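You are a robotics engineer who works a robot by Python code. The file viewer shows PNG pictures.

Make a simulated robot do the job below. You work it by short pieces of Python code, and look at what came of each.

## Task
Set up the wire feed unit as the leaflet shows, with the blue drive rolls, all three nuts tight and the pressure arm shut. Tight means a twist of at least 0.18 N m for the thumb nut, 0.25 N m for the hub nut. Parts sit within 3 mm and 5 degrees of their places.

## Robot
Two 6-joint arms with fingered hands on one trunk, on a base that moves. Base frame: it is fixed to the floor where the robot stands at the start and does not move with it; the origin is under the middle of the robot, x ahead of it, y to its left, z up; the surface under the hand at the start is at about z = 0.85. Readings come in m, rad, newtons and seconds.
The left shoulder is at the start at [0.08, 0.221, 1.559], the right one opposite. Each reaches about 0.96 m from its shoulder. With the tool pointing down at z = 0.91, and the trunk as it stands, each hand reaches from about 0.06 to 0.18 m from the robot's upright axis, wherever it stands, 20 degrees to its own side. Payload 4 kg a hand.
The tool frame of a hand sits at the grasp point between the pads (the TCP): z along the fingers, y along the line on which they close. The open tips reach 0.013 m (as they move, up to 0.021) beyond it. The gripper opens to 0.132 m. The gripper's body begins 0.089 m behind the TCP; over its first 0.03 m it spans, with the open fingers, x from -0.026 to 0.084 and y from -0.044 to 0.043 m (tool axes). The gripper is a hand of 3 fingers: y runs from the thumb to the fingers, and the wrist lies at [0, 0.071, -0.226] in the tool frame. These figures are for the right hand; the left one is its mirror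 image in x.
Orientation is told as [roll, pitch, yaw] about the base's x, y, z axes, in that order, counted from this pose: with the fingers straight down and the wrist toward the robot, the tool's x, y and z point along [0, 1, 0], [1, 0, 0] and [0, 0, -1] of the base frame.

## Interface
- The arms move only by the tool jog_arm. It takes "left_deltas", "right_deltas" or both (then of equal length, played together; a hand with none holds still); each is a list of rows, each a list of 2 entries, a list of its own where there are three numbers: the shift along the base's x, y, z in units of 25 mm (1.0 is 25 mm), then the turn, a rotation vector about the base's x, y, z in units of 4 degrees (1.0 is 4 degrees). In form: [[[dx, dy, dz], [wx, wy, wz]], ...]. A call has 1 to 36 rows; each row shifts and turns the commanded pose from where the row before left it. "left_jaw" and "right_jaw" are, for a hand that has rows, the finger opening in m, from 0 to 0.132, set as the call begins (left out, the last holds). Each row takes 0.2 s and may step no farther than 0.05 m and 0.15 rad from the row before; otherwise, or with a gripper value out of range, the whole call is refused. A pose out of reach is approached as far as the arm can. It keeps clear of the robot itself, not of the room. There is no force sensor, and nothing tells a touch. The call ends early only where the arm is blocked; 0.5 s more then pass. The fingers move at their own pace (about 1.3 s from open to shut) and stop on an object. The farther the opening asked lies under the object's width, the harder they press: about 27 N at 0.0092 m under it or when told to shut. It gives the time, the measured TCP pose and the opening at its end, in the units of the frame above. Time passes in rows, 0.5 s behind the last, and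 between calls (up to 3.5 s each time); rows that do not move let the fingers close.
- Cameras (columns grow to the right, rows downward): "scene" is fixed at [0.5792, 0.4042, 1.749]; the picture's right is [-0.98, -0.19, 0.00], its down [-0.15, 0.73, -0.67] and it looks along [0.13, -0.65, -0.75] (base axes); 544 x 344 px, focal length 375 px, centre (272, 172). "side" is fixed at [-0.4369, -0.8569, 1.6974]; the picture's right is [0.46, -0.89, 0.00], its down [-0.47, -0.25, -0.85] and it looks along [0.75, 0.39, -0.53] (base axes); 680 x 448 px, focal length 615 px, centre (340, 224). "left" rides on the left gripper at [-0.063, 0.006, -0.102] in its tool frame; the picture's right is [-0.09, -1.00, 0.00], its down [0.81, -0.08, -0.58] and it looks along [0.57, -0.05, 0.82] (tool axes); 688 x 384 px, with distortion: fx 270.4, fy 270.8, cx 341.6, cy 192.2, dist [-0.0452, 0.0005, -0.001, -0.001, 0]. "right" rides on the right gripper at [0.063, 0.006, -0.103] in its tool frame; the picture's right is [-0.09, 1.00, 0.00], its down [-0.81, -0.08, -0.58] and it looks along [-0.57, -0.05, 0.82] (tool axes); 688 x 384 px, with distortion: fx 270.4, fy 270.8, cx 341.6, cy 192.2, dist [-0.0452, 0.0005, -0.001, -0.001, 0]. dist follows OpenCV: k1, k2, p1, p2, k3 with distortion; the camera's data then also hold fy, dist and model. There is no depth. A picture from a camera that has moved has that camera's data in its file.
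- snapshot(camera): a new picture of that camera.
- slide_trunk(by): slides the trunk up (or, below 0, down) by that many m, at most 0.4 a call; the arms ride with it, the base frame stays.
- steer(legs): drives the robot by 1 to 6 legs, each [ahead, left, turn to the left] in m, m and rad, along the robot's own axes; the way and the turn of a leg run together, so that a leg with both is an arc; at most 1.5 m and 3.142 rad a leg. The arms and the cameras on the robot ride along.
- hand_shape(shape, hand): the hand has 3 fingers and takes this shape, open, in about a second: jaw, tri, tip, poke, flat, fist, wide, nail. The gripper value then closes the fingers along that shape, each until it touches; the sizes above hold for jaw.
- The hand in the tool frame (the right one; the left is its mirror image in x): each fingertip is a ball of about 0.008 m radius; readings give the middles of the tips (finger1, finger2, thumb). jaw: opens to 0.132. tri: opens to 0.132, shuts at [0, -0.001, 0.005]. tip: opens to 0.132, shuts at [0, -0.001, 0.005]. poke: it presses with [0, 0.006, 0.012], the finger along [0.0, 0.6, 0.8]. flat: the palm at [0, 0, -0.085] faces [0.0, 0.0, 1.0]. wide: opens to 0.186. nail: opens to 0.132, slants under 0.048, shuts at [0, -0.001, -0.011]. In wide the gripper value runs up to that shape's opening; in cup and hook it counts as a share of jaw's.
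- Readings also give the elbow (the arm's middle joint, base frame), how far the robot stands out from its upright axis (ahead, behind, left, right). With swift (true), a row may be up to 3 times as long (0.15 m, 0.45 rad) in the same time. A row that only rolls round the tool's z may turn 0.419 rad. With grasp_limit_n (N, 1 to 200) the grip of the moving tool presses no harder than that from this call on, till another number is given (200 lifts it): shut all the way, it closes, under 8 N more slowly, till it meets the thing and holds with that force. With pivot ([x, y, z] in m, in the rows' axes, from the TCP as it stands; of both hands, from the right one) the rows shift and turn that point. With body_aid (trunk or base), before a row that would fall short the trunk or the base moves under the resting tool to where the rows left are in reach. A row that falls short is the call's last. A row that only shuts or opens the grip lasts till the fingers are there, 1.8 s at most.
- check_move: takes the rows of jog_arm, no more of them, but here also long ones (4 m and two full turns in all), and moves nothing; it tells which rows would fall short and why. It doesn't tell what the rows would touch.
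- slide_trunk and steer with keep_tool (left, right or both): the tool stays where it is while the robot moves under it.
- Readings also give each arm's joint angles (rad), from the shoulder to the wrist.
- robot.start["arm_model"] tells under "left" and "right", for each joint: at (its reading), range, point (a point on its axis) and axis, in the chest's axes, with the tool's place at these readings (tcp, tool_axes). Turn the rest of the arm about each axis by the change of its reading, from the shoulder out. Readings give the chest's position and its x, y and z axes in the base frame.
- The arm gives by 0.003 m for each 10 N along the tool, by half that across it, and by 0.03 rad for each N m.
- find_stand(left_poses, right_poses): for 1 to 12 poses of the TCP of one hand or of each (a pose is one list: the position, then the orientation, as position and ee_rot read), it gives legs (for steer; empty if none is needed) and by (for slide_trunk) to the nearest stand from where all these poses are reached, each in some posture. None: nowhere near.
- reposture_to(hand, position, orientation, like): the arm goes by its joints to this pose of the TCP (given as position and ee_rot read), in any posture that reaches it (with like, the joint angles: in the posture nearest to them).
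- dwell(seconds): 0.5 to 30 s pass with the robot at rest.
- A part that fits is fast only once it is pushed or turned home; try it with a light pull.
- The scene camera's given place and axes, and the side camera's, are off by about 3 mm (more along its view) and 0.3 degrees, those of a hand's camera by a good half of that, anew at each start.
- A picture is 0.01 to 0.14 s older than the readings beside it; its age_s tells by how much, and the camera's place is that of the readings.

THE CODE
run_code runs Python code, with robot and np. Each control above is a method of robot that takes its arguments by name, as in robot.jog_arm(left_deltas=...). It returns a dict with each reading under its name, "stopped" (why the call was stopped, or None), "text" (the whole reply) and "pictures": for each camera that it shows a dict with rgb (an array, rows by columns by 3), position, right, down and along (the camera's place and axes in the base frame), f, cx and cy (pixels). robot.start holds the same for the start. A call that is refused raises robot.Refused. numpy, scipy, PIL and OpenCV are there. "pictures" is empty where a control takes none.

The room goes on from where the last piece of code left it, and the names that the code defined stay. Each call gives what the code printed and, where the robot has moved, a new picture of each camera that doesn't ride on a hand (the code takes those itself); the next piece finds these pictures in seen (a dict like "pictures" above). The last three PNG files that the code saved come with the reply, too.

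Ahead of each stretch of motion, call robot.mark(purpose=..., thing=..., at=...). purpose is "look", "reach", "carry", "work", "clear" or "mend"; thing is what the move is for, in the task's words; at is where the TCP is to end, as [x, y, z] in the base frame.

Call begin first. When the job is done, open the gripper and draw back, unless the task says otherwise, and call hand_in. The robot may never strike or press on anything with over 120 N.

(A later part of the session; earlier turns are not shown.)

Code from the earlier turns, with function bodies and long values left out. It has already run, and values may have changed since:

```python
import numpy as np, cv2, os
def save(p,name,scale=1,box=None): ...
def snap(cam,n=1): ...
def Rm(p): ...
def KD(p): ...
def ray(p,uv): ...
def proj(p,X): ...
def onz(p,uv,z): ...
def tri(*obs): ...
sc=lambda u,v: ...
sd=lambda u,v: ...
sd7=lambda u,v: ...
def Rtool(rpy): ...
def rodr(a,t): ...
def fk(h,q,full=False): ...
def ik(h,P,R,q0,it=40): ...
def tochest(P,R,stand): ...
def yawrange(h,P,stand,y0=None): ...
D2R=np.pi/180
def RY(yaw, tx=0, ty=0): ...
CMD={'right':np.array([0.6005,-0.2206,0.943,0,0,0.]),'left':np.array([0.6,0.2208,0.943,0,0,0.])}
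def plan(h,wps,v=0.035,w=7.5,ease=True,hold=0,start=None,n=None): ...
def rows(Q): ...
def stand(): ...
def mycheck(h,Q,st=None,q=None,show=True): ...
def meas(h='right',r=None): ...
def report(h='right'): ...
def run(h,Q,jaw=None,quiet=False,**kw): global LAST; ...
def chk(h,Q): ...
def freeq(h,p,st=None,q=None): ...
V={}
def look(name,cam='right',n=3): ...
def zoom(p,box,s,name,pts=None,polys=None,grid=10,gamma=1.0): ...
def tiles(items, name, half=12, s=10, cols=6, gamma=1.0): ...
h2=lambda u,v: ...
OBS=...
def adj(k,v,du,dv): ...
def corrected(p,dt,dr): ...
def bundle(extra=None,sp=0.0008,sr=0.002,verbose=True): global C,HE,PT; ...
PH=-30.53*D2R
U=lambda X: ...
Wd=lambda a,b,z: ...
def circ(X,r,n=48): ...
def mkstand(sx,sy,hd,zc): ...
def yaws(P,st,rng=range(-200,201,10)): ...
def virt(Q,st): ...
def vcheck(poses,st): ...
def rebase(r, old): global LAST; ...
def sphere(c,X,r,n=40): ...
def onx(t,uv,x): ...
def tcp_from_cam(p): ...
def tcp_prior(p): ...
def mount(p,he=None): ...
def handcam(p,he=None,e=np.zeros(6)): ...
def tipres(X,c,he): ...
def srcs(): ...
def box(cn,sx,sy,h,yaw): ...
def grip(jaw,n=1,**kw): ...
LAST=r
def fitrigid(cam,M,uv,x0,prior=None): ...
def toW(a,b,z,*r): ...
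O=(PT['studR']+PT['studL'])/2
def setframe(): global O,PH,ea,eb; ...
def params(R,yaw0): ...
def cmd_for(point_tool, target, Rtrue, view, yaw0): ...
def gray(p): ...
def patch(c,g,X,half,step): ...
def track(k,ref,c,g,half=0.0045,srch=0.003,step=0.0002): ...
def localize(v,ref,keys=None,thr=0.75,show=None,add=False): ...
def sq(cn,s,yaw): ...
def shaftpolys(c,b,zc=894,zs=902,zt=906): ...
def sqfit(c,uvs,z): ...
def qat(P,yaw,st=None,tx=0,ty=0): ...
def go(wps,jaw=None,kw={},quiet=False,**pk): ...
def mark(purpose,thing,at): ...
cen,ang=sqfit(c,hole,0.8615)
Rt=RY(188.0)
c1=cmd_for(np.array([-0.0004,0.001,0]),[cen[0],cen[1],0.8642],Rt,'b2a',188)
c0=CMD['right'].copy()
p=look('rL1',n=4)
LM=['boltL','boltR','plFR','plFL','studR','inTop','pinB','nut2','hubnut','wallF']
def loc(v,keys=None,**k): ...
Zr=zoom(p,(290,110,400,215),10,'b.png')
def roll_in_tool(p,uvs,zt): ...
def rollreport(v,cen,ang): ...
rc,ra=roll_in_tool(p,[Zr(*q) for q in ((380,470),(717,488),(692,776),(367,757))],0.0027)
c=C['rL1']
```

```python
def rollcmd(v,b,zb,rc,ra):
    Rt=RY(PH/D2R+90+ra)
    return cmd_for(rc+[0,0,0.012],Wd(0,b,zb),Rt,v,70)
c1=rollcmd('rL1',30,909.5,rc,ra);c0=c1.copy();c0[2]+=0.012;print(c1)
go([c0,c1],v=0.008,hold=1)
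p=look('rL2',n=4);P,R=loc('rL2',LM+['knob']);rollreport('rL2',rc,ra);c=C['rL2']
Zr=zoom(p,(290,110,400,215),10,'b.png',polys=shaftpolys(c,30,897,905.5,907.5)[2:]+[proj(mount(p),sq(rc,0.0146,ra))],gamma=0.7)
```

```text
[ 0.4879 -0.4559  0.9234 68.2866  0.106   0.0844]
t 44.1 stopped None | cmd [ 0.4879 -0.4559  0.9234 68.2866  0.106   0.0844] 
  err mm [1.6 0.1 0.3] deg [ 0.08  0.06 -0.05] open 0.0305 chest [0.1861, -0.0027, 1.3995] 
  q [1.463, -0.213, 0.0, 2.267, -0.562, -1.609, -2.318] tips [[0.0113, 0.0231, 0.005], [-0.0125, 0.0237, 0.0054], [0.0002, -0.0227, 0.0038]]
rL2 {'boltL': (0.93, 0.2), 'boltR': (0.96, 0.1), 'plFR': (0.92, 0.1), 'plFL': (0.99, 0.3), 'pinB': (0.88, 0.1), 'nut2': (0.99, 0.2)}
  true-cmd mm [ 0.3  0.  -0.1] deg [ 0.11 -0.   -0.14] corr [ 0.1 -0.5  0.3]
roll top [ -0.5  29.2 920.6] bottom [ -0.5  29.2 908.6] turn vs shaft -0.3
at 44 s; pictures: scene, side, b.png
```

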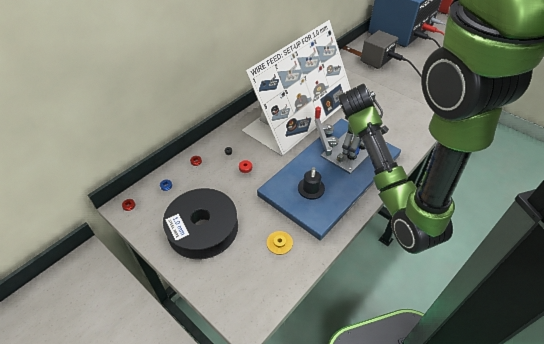

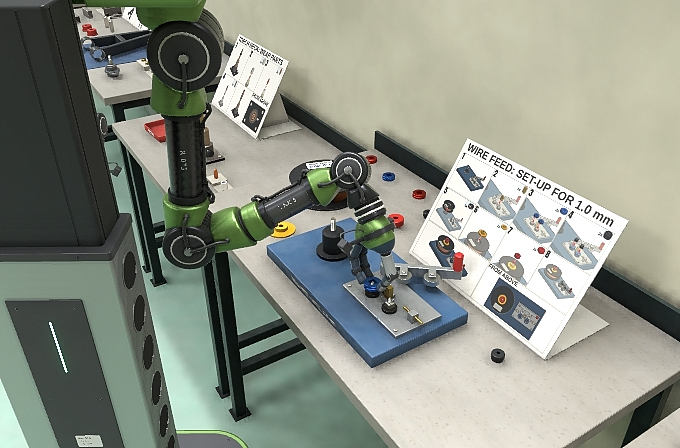

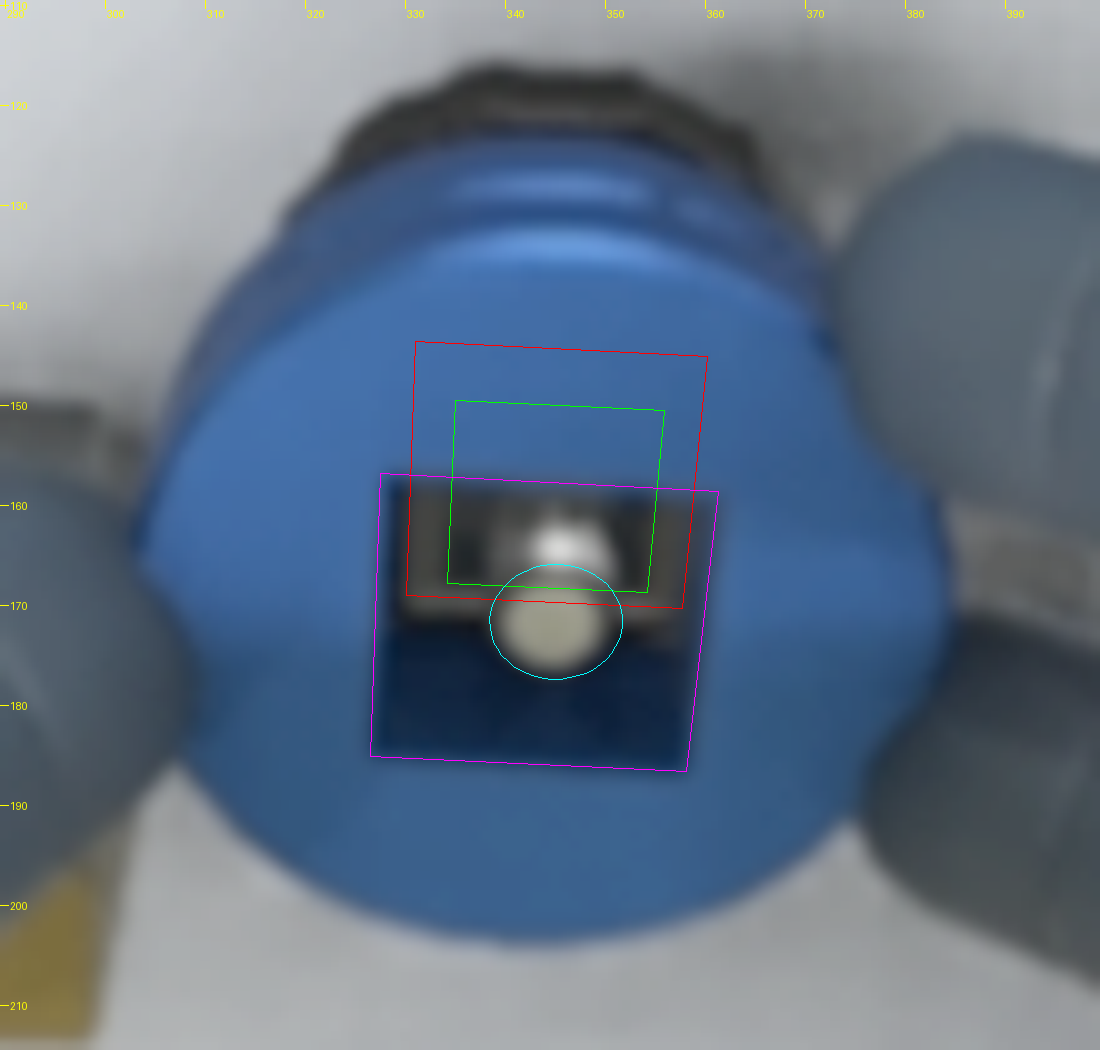

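```python
c0=CMD['right'].copy();c0[:3]+=Wd(0.5,0.65,-0.8)-O;c0[3]+=0.3;c1=c0.copy();c1[2]-=0.0108
go([c0,c1],v=0.003,hold=1)
p=look('rL3',n=4);P,R=loc('rL3',LM+['knob']);rollreport('rL3',rc,ra);c=C['rL3']
Zr=zoom(p,(290,110,400,215),10,'b.png',polys=shaftpolys(c,30,897,905.5,907.5)[2:]+[proj(mount(p),sq(rc,0.0146,ra))],gamma=0.7)
```

```text
t 45.4 stopped None | cmd [ 0.4886 -0.4556  0.9118 68.5866  0.106   0.0844] 
  err mm [-0.   0.5  3.5] deg [ 0.21 -0.23  0.23] open 0.031 chest [0.1851, -0.0006, 1.3992] 
  q [1.461, -0.223, 0.0, 2.248, -0.553, -1.58, -2.309] tips [[0.0114, 0.0217, 0.0047], [-0.0124, 0.0221, 0.0034], [0.0002, -0.0227, 0.0038]]
rL3 {'boltL': (0.9, 0.2), 'boltR': (0.95, 0.1), 'plFR': (0.86, 0.4), 'plFL': (0.99, 0.1), 'pinB': (0.9, 0.4), 'nut2': (0.99, 0.1)}
  true-cmd mm [-0.3  0.3  3.2] deg [ 0.19 -0.19  0.17] corr [ 0.1 -0.1  0.1]
roll top [ -0.6  29.8 912.3] bottom [ -0.6  29.8 900.3] turn vs shaft 0.3
at 45 s; pictures: scene, side, b.png
```

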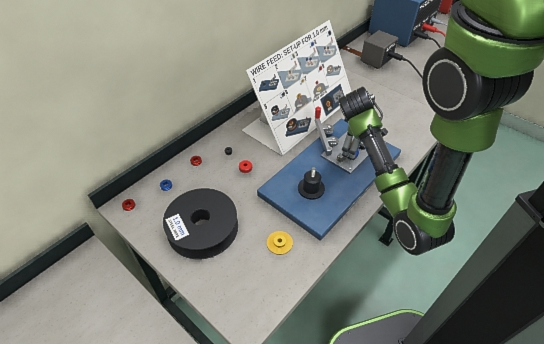

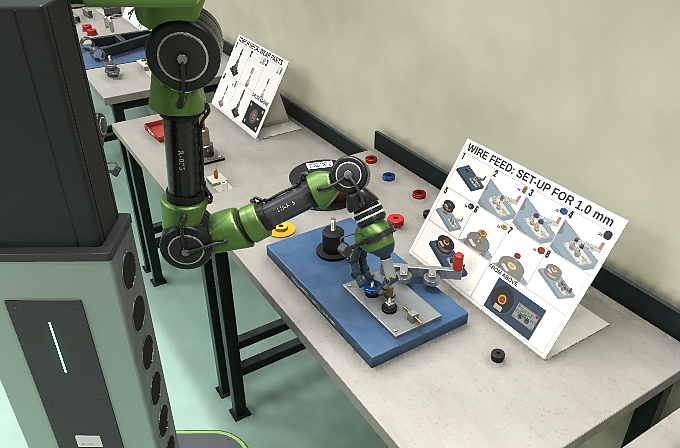

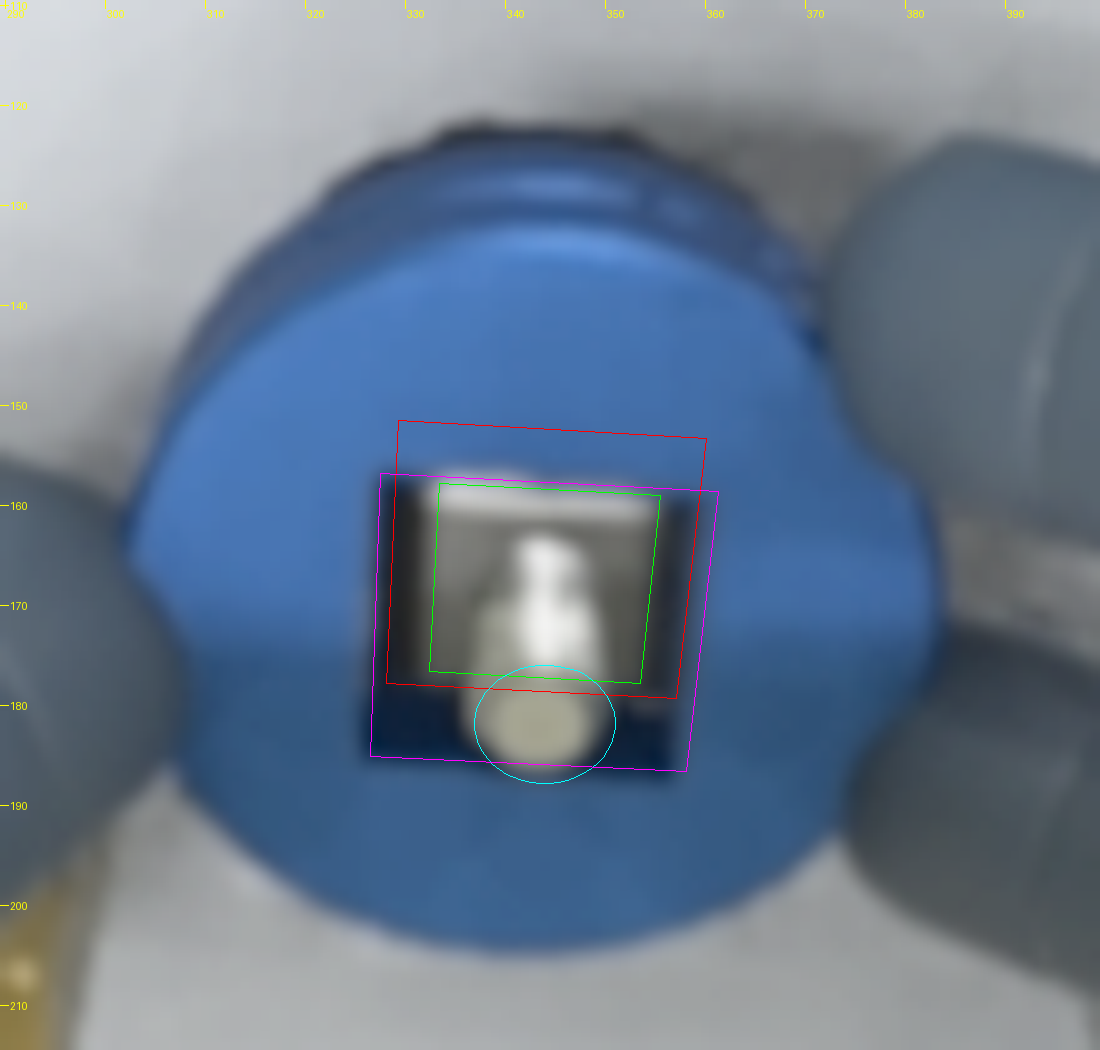

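```python
mark('clear','blue drive roll',Wd(0,30,950))
c0=CMD['right'].copy();c0[2]+=0.002
run('right',plan('right',[c0],hold=1),jaw=0.040)
p=look('rL4',n=4);P,R=loc('rL4',LM+['knob']);c=C['rL4']
Zr=zoom(p,(290,110,400,215),10,'b.png',polys=[proj(c,sq(Wd(0,30,909),0.0146,PH/D2R)),proj(c,sq(Wd(0,30,912),0.0146,PH/D2R))],gamma=0.7)
```

```text
t 46.4 stopped None | cmd [ 0.4886 -0.4556  0.9138 68.5866  0.106   0.0844] 
  err mm [-0.   0.7  1.2] deg [0.26 0.05 0.23] open 0.0386 chest [0.1853, -0.0024, 1.3982] 
  q [1.459, -0.223, 0.0, 2.248, -0.557, -1.581, -2.309] tips [[0.0119, 0.0262, 0.0051], [-0.0126, 0.0221, 0.0027], [-0.0002, -0.0281, 0.0048]]
rL4 {'boltL': (0.89, 0.1), 'boltR': (0.95, 0.2), 'plFR': (0.86, 0.2), 'plFL': (0.99, 0.3), 'pinB': (0.88, 0.2), 'nut2': (0.99, 0.1)}
  true-cmd mm [-0.2  0.6  0.7] deg [0.18 0.   0.17] corr [-0.5 -0.2 -0.1]
at 46 s; pictures: scene, side, b.png
```

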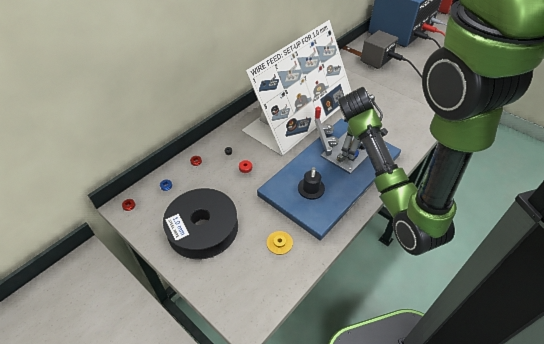

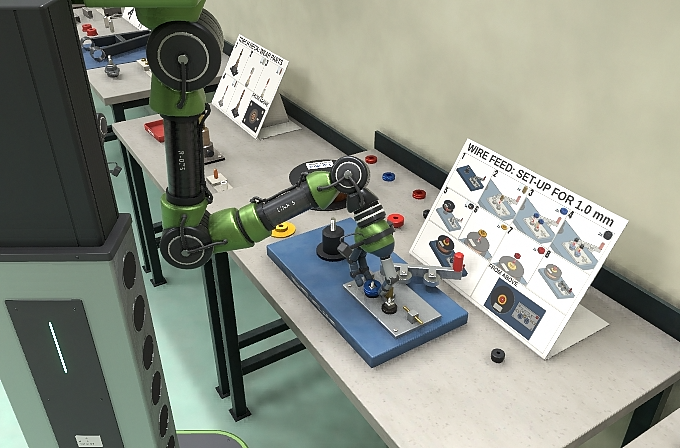

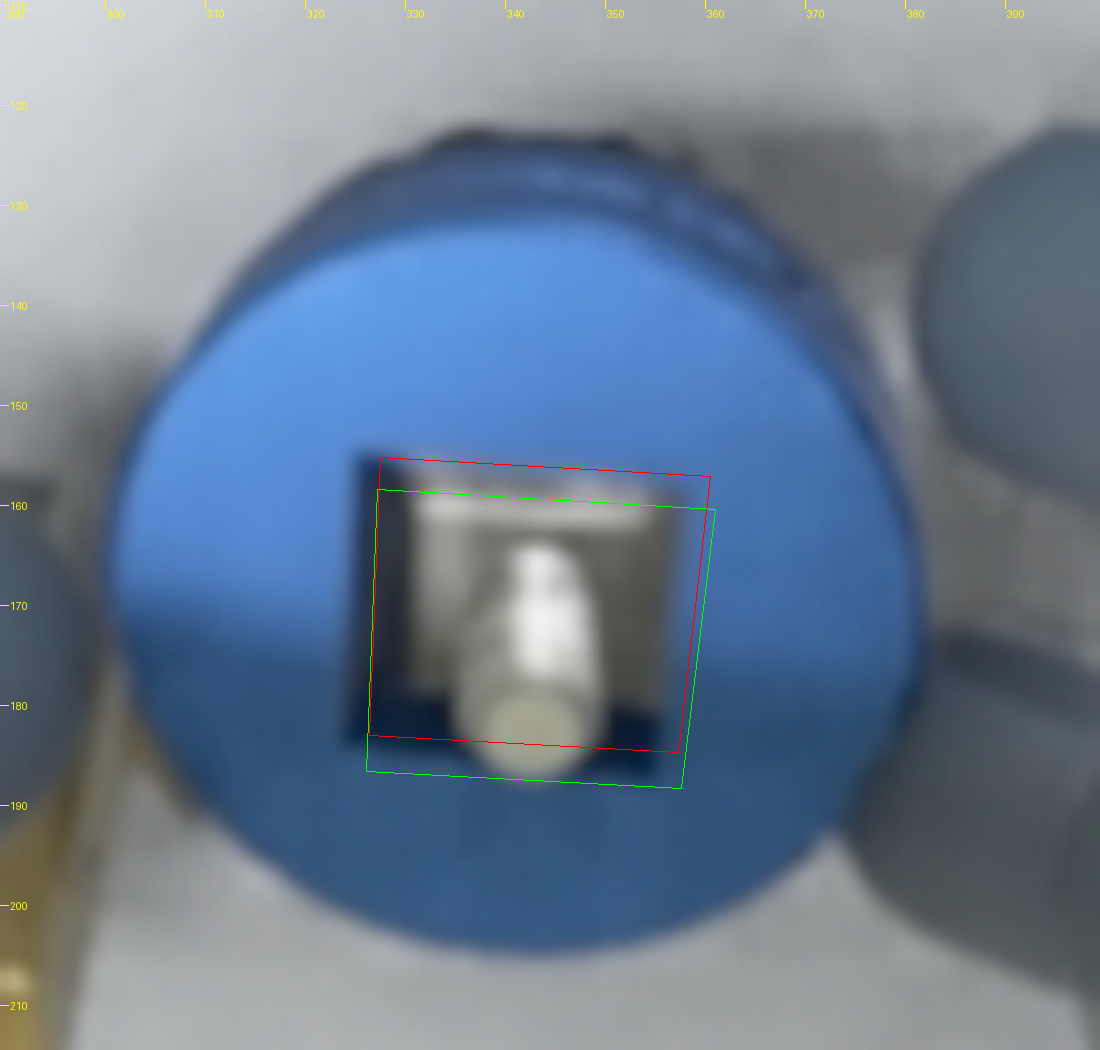

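```python
c0=CMD['right'].copy();c0[2]+=0.008;c0[:3]+=Wd(-0.5,1,0)-O;c1=c0.copy();c1[2]+=0.03
go([c0,c1],v=0.006)
p=look('rL5',n=5);P,R=loc('rL5',LM+['knob']);c=C['rL5'];save(p,'a.png',2)
Zr=zoom(p,(290,80,440,200),9,'b.png',polys=[proj(c,sq(Wd(0,30,909),0.0146,PH/D2R)),proj(c,circ(Wd(0,30,909),0.0185)),proj(c,circ(Wd(0,30,897),0.0185))],gamma=0.7)
D=snap('side',4);zoom(D,(350,260,420,320),14,'c.png',polys=[proj(C['side'],circ(Wd(0,30,909),0.0185)),proj(C['side'],circ(Wd(0,30,897),0.0185))])
```

```text
t 48.6 stopped None | cmd [ 0.4887 -0.4545  0.9518 68.5866  0.106   0.0844] 
  err mm [ 2.2 -0.2  0.3] deg [0.26 0.05 0.11] open 0.041 chest [0.187, -0.0019, 1.398] 
  q [1.454, -0.182, 0.0, 2.33, -0.565, -1.688, -2.37] tips [[0.0114, 0.0276, 0.0047], [-0.0121, 0.0276, 0.0047], [-0.0001, -0.0298, 0.0042]]
rL5 {'boltL': (0.94, 0.2), 'boltR': (0.98, 0.1), 'plFR': (0.98, 0.0), 'plFL': (1.0, 0.3), 'pinB': (0.9, 0.4), 'nut2': (0.99, 0.2), 'wallF': (0.93, 0.2), 'knob': (0.97, 0.1)}
  true-cmd mm [ 0.9  0.5 -0.1] deg [0.15 0.07 0.1 ] corr [-0.6 -0.2 -0.3]
at 49 s; pictures: scene, side, a.png, b.png, c.png
```

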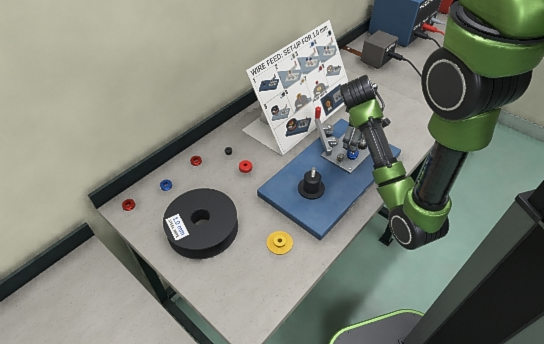

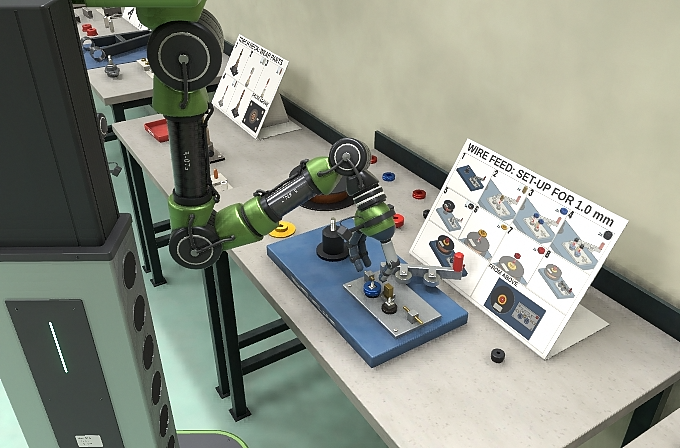

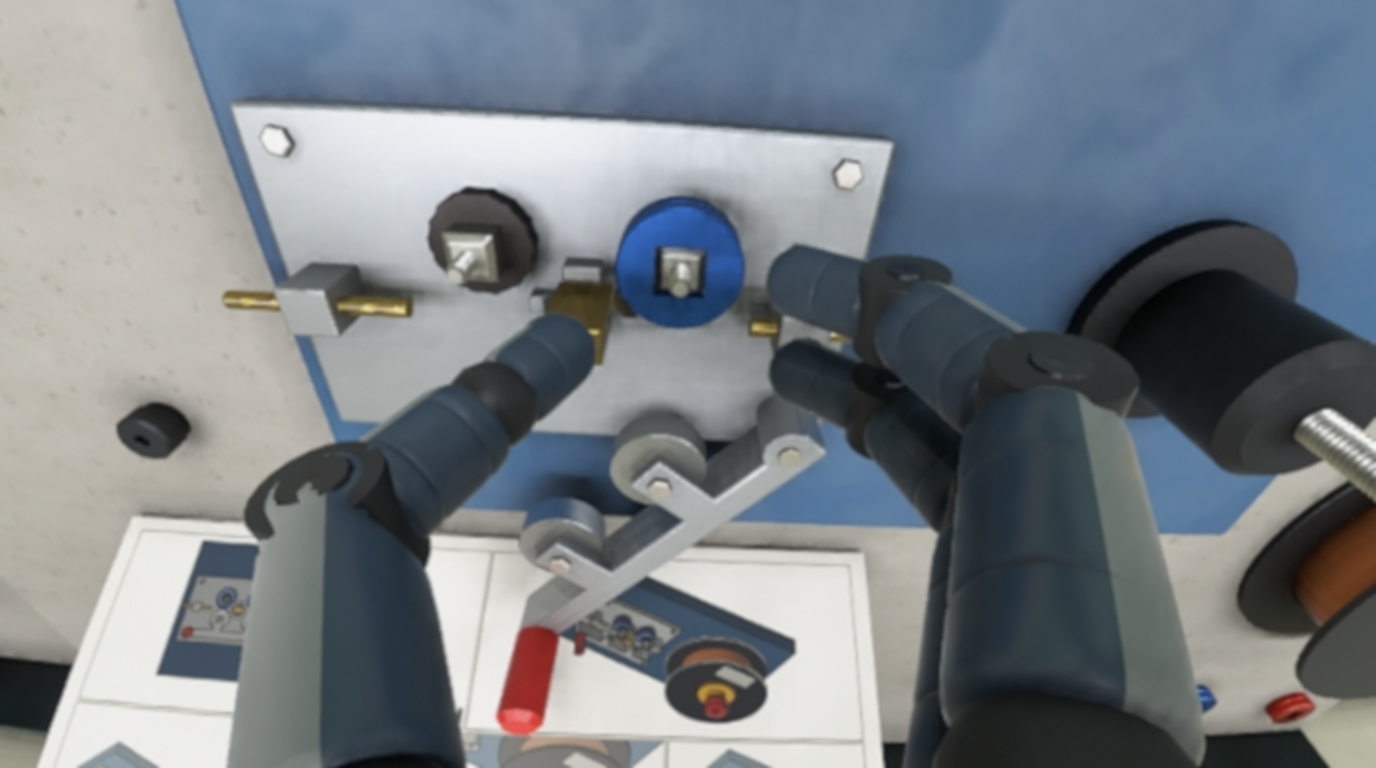

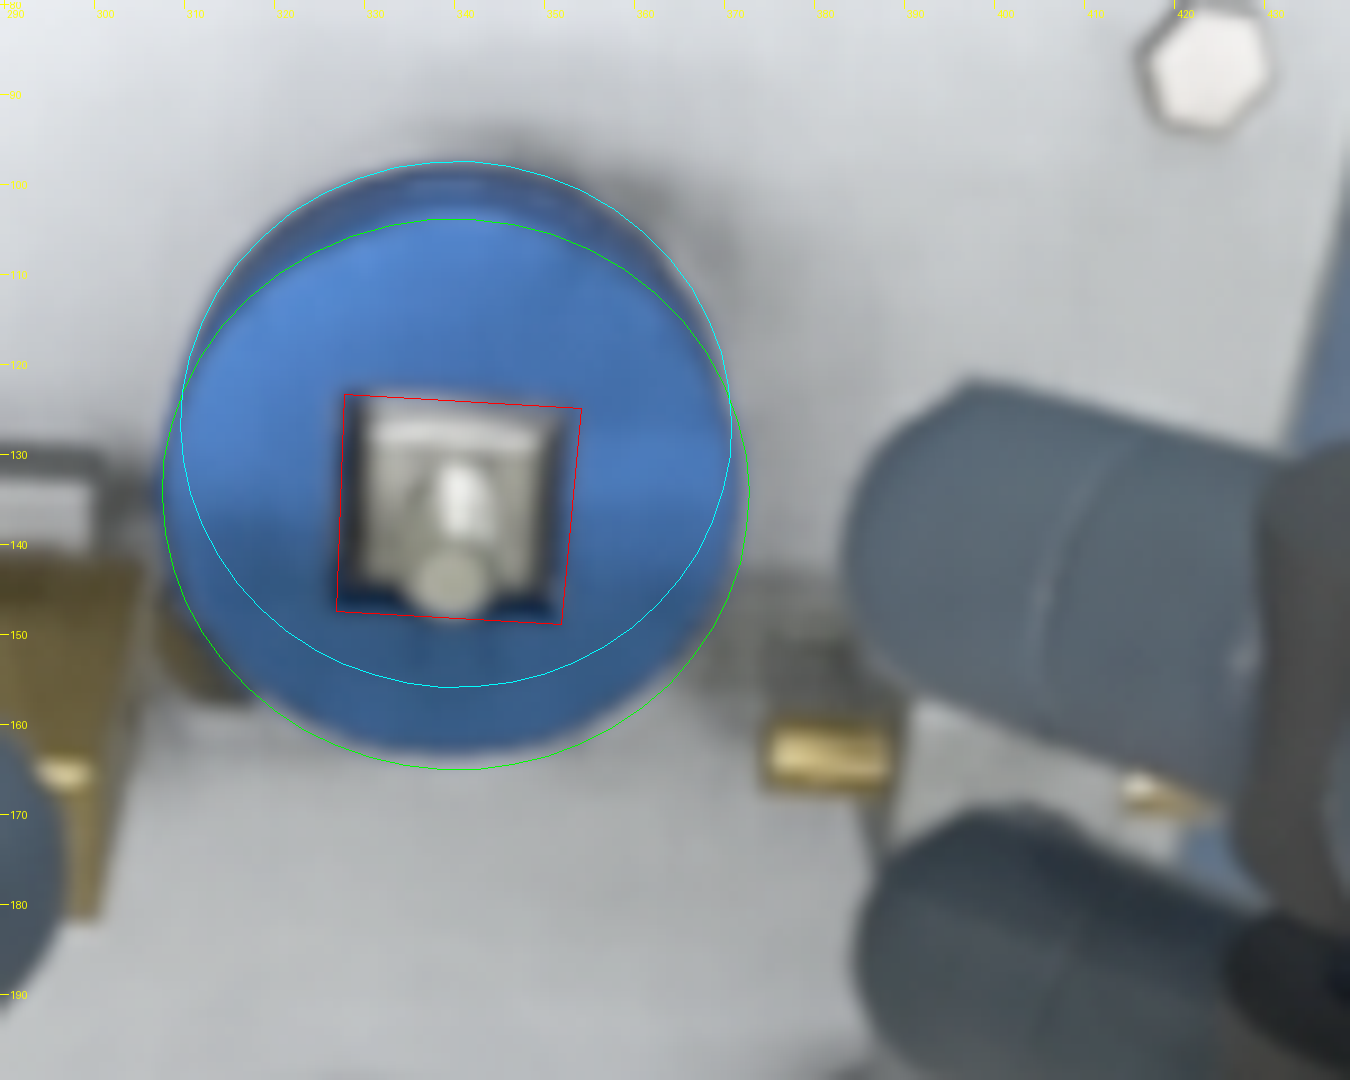

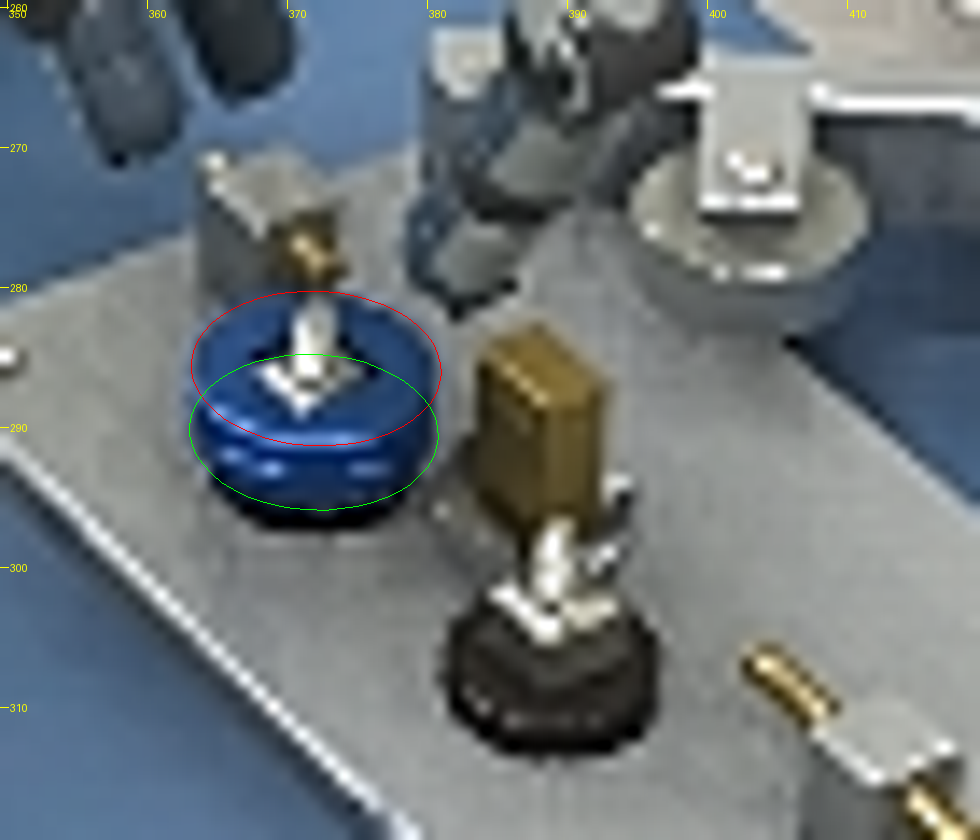

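```python
print('backsplash',[U(onz(C['guide1'],h2(*q),0.85)).round(0) for q in ((0,90),(400,252),(700,372),(930,466))])
B1=PT['blue1']
mark('reach','blue drive roll',[B1[0],B1[1],0.864])
go([toW(70,110,968,88),toW(150,250,965,115),toW(300,400,945,148),[B1[0],B1[1],0.905,157.7]],jaw=0.056,v=0.04,w=8,hold=1)
p=look('b1a',n=4);c=handcam(p);save(p,'b.png',2)
Zr=zoom(p,(270,80,420,200),9,'a.png',polys=[proj(c,circ(B1,0.0185))])
```

```text
backsplash [array([456.,   8., 850.]), array([455., 149., 850.]), array([453., 277., 850.]), array([452., 407., 850.])]
t 53.1 stopped None | cmd [  1.0416  -0.2532   0.905  157.7      0.       0.    ] 
  err mm [ 1.3 -0.1 -1.4] deg [ 0.    0.   -0.02] open 0.0558 chest [0.1877, -0.0018, 1.3981] 
  q [0.593, 0.726, 0.0, 0.922, -0.216, -0.979, -2.801] tips [[0.0113, 0.0361, 0.0057], [-0.0125, 0.0346, 0.0052], [-0.0001, -0.0359, 0.0037]]
at 53 s; pictures: scene, side, b.png, a.png
```

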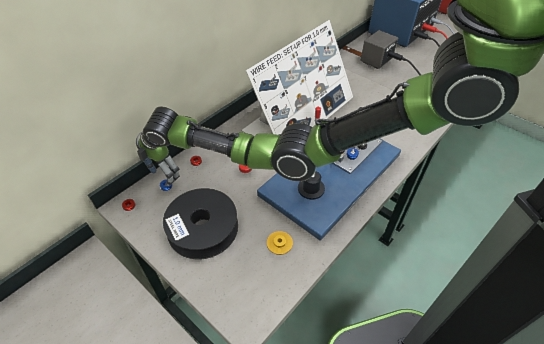

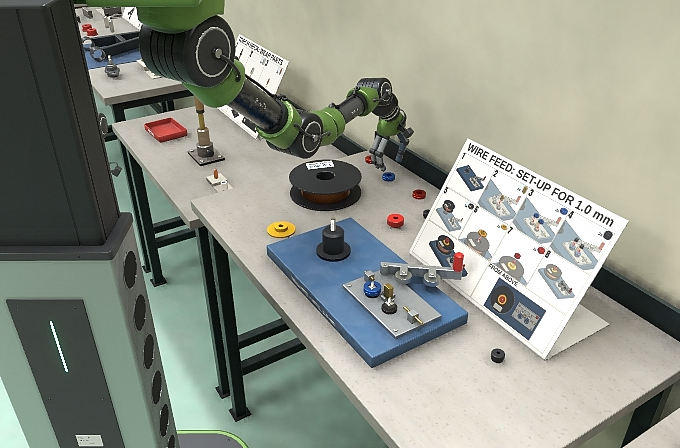

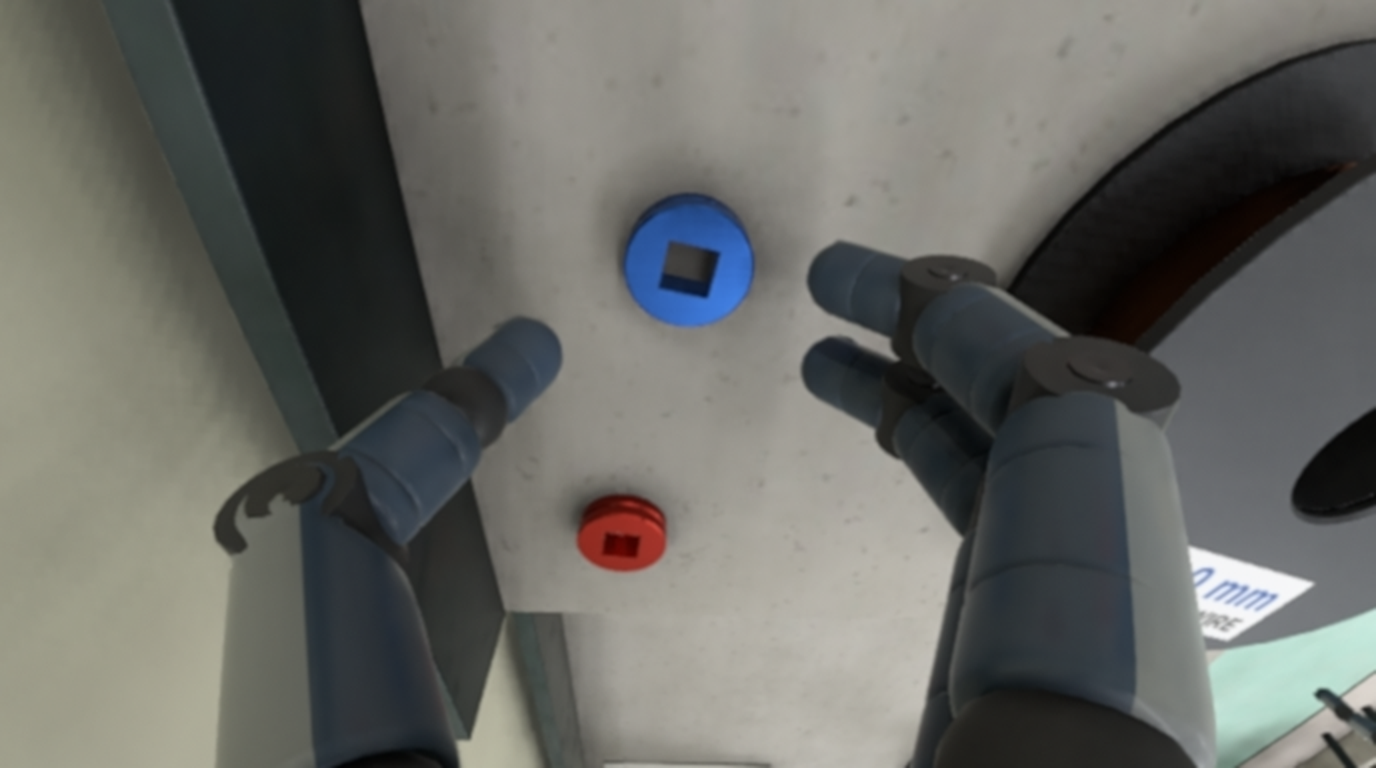

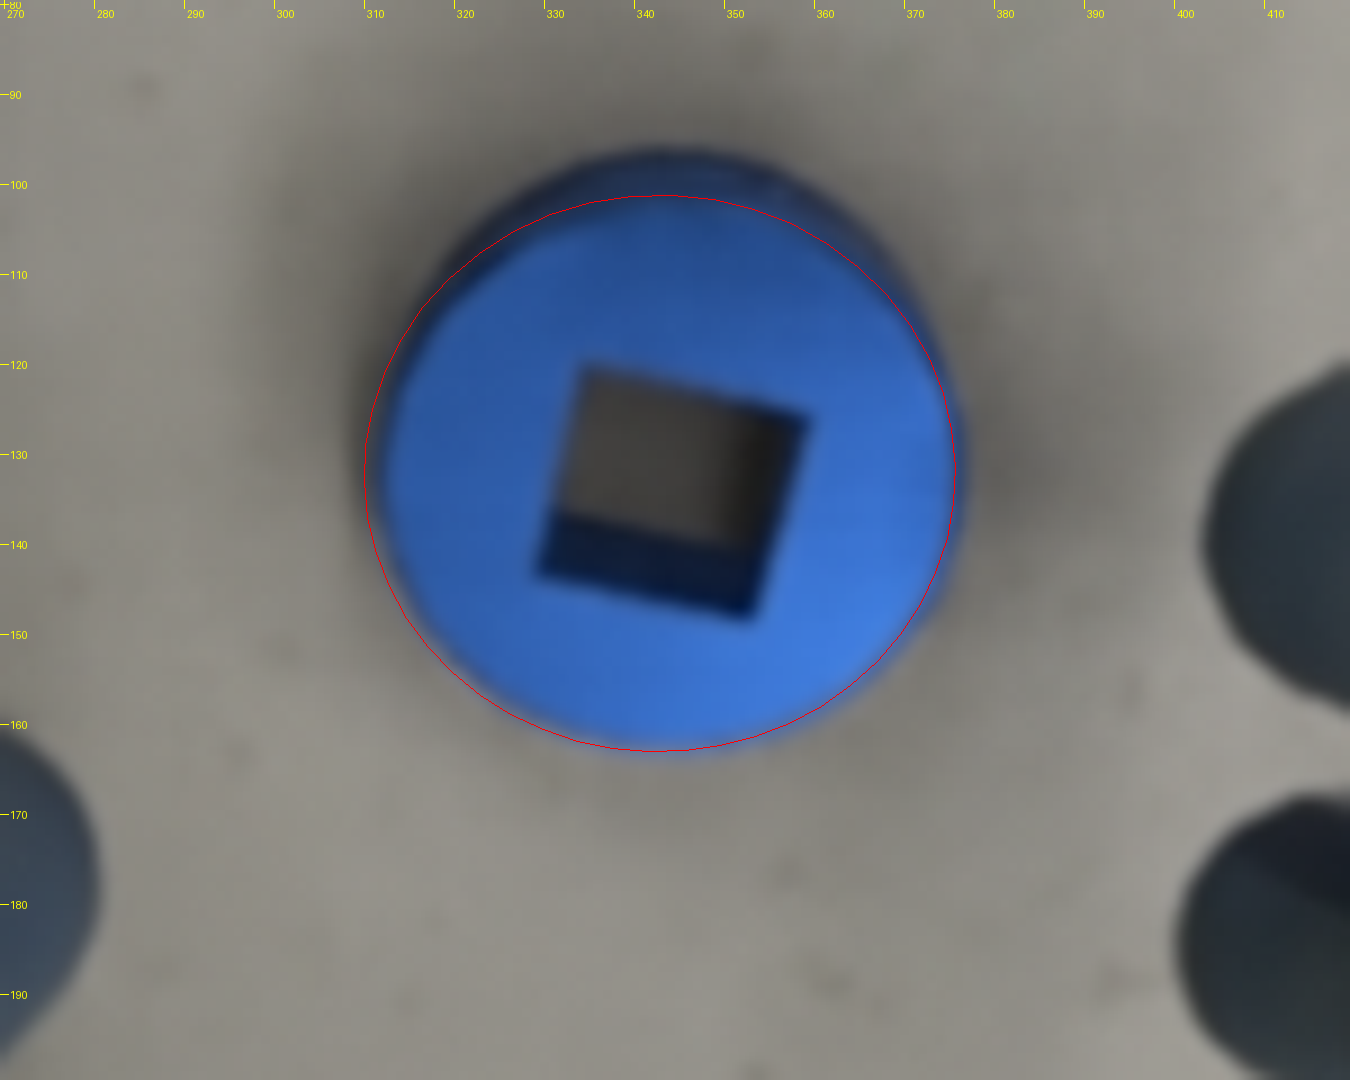

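```python
hole=[Zr(*q) for q in ((582,358),(816,414),(754,627),(532,574))]
OBS['blue1']['b1a']=tuple(proj(c,np.mean([onz(c,q,0.8614) for q in hole],0)));OBS['red1']['b1a']=h2(622,546)
bundle(tipres,verbose=False);setframe();print(PT['blue1'],PT['red1'])
c=C['b1a'];cen,ang=sqfit(c,hole,PT['blue1'][2])
P,R=c['pose'];print('in tool',(cen-P)@R*1e3,'true-cmd',(P-CMD['right'][:3])*1e3)
yaw=ang+180+20
c1=cmd_for(np.array([-0.0003,0.001,0]),[cen[0],cen[1],0.8640],RY(yaw),'b1a',yaw);c0=c1.copy();c0[2]+=0.02
go([c0,c1],jaw=0.051,v=0.016,hold=1)
p=look('b1b',n=2)
Zr=zoom(p,(250,100,450,230),6,'a.png',polys=[proj(mount(p),circ(rc,0.0185))])
```

```text
HE mm [-1.29  0.14  1.34] deg [-0.1  -0.04  0.21] sd [0.52 0.39 0.89] [0.08 0.09 0.08] cost 56.8
after_guide [ 0.3 -0.7 -0.4] [ 0.03 -0.05 -0.27]
b1a [ 0.2 -0.2 -0.3] [-0.02  0.01 -0.01]
b2a [-0.  -0.5 -0.2] [-0.01  0.    0.  ]
guide0 [-0.4  0.2 -0.2] [0.   0.03 0.04]
guide1 [-0.1  0.1  0.1] [0.02 0.   0.03]
plate1 [-0.   0.  -0.2] [-0.02  0.04  0.04]
pock1 [0.1 0.7 0.3] [-0.03  0.02 -0.05]
pock2 [-0.3 -0.5 -0.2] [-0.04  0.07  0.09]
rL1 [0.5 0.3 0.8] [ 0.02 -0.1   0.02]
scene [-3.   4.5 -0.3] [0.14 0.12 0.02]
side [-0.5 -2.3  1.5] [ 0.04  0.09 -0.17]
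standA [0.1 1.1 0.4] [ 0.06 -0.07 -0.04]
start [-0.2 -0.5 -0.1] [ 0.05 -0.01 -0.03]
O [ 0.4744 -0.4804  0.    ] PH -30.48414959120713
[ 1.0412 -0.2532  0.8618] [ 1.1205 -0.1604  0.8623]
centre [ 1.0412 -0.2532  0.8618] sides [14.7 14.8 14.7 14.6] dirs [ 138.2   48.6  -42.5 -131.4] -> -41.8
in tool [ 0.9793  1.7963 41.504 ] true-cmd [ 1.6759  0.2315 -1.6555]
t 54.7 stopped None | cmd [  1.0403  -0.2541   0.8657 158.2728   0.1061  -0.0267] 
  err mm [1.1 0.3 0.3] deg [ 0.1   0.32 -0.02] open 0.0523 chest [0.1877, -0.0018, 1.3981] 
  q [0.595, 0.735, 0.0, 0.794, -0.227, -0.862, -2.784] tips [[0.0125, 0.0328, 0.0048], [-0.0121, 0.0343, 0.0049], [0.0, -0.0355, 0.0046]]
at 55 s; pictures: scene, side, a.png
```

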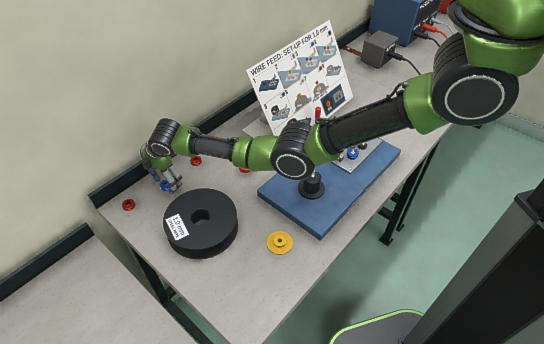

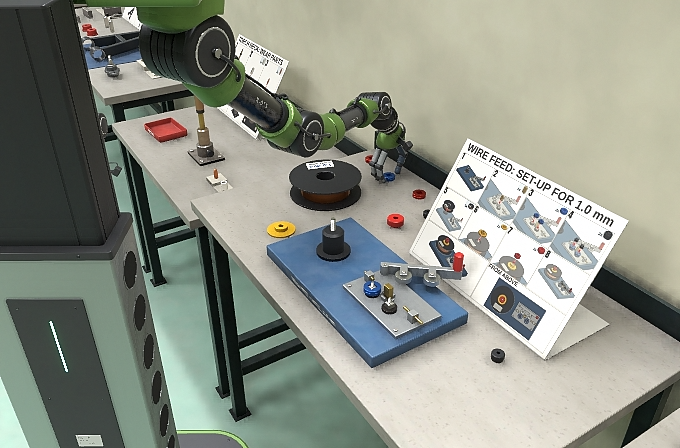

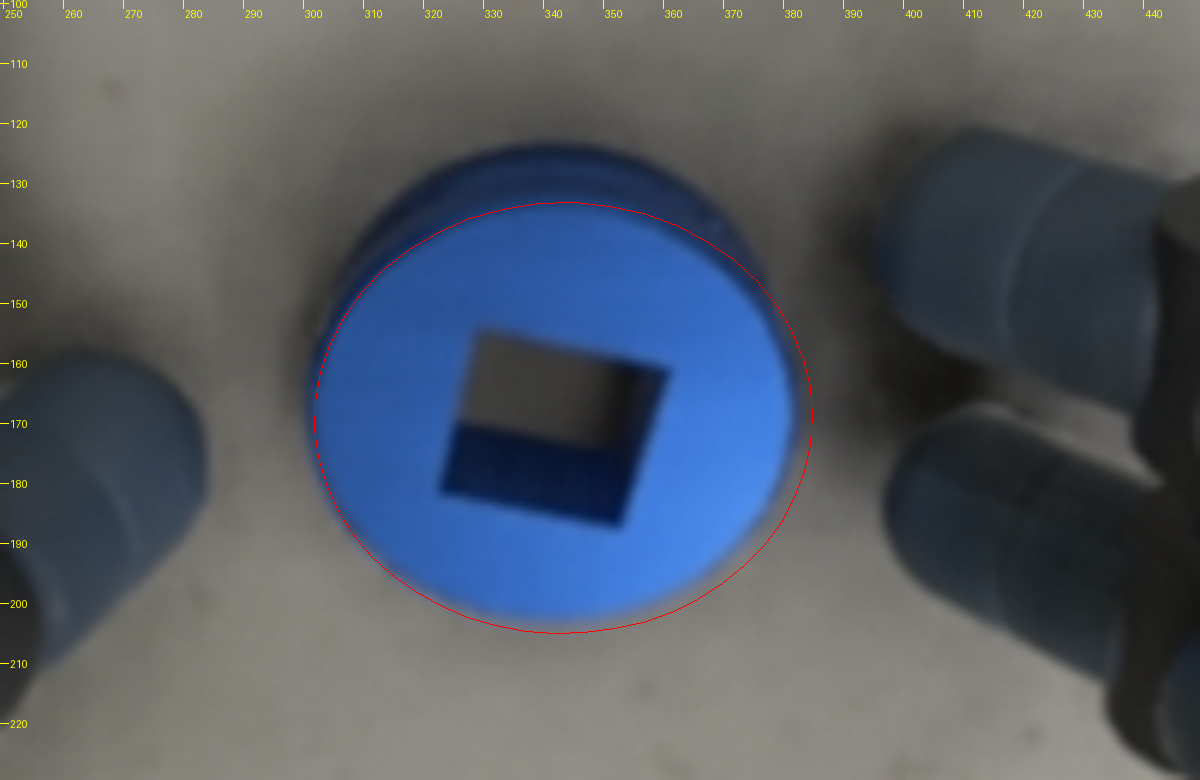

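```python
c1=CMD['right'].copy();c1[2]-=0.0011;c1[:3]+=RY(c1[3])@np.array([0.0002,-0.0007,0])
run('right',plan('right',[c1],hold=1),quiet=True)
grip(0.0,grasp_limit_n=12)
p=look('b1c',n=3);Zr=zoom(p,(250,100,450,230),6,'c.png',polys=[proj(mount(p),circ(rc,0.0185))])
assert 0.027<LAST['right_opening']<0.035
mark('carry','blue drive roll',Wd(0,-30,911))
c0=CMD['right'].copy();c0[2]+=0.025
go([c0,toW(300,400,945,145),toW(150,250,965,116),toW(65,90,965,92),toW(0,-31,940,79.5)],v=0.035,w=7.5,hold=1)
p=look('rR1',n=4);save(p,'a.png',2)
LM=['boltL','boltR','plFR','plFL','inTop','pinB','nut2','hubnut','wallF','knob']
P,R=loc('rR1',add=True)
Zr=zoom(p,(290,110,400,215),10,'b.png',gamma=0.7)
```

```text
t 57.3 stopped None | cmd [  1.0409  -0.2545   0.8646 158.2728   0.1061  -0.0267] 
  err mm [0.3 0.3 0.2] deg [ 0.08  0.27 -0.08] open 0.0315 chest [0.1879, -0.0019, 1.3981] 
  q [0.597, 0.737, 0.0, 0.787, -0.227, -0.857, -2.782] tips [[0.0122, 0.0226, 0.0042], [-0.0122, 0.0228, 0.0048], [-0.0003, -0.0242, 0.0044]]
t 63.0 stopped None | cmd [ 0.4587 -0.5071  0.94   79.5     0.      0.    ] 
  err mm [ 1.7  0.8 -0.5] deg [0.  0.  0.2] open 0.031 chest [0.1861, -0.0028, 1.3991] 
  q [1.667, -0.136, 0.0, 2.248, -0.354, -1.504, -2.658] tips [[0.0122, 0.0226, 0.0042], [-0.0122, 0.0228, 0.0048], [-0.0001, -0.0231, 0.0028]]
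rR1 {'boltL': (0.85, 0.5), 'boltR': (0.91, 0.2), 'plFR': (0.99, 1.0), 'plFL': (0.99, 0.6), 'pinB': (0.91, 0.4), 'nut2': (0.99, 0.2), 'knob': (0.87, 0.3)}
  true-cmd mm [ 1.2  1.2 -0.3] deg [0.05 0.12 0.16] corr [ 0.3 -0.   0.6]
at 63 s; pictures: scene, side, c.png, a.png, b.png
```

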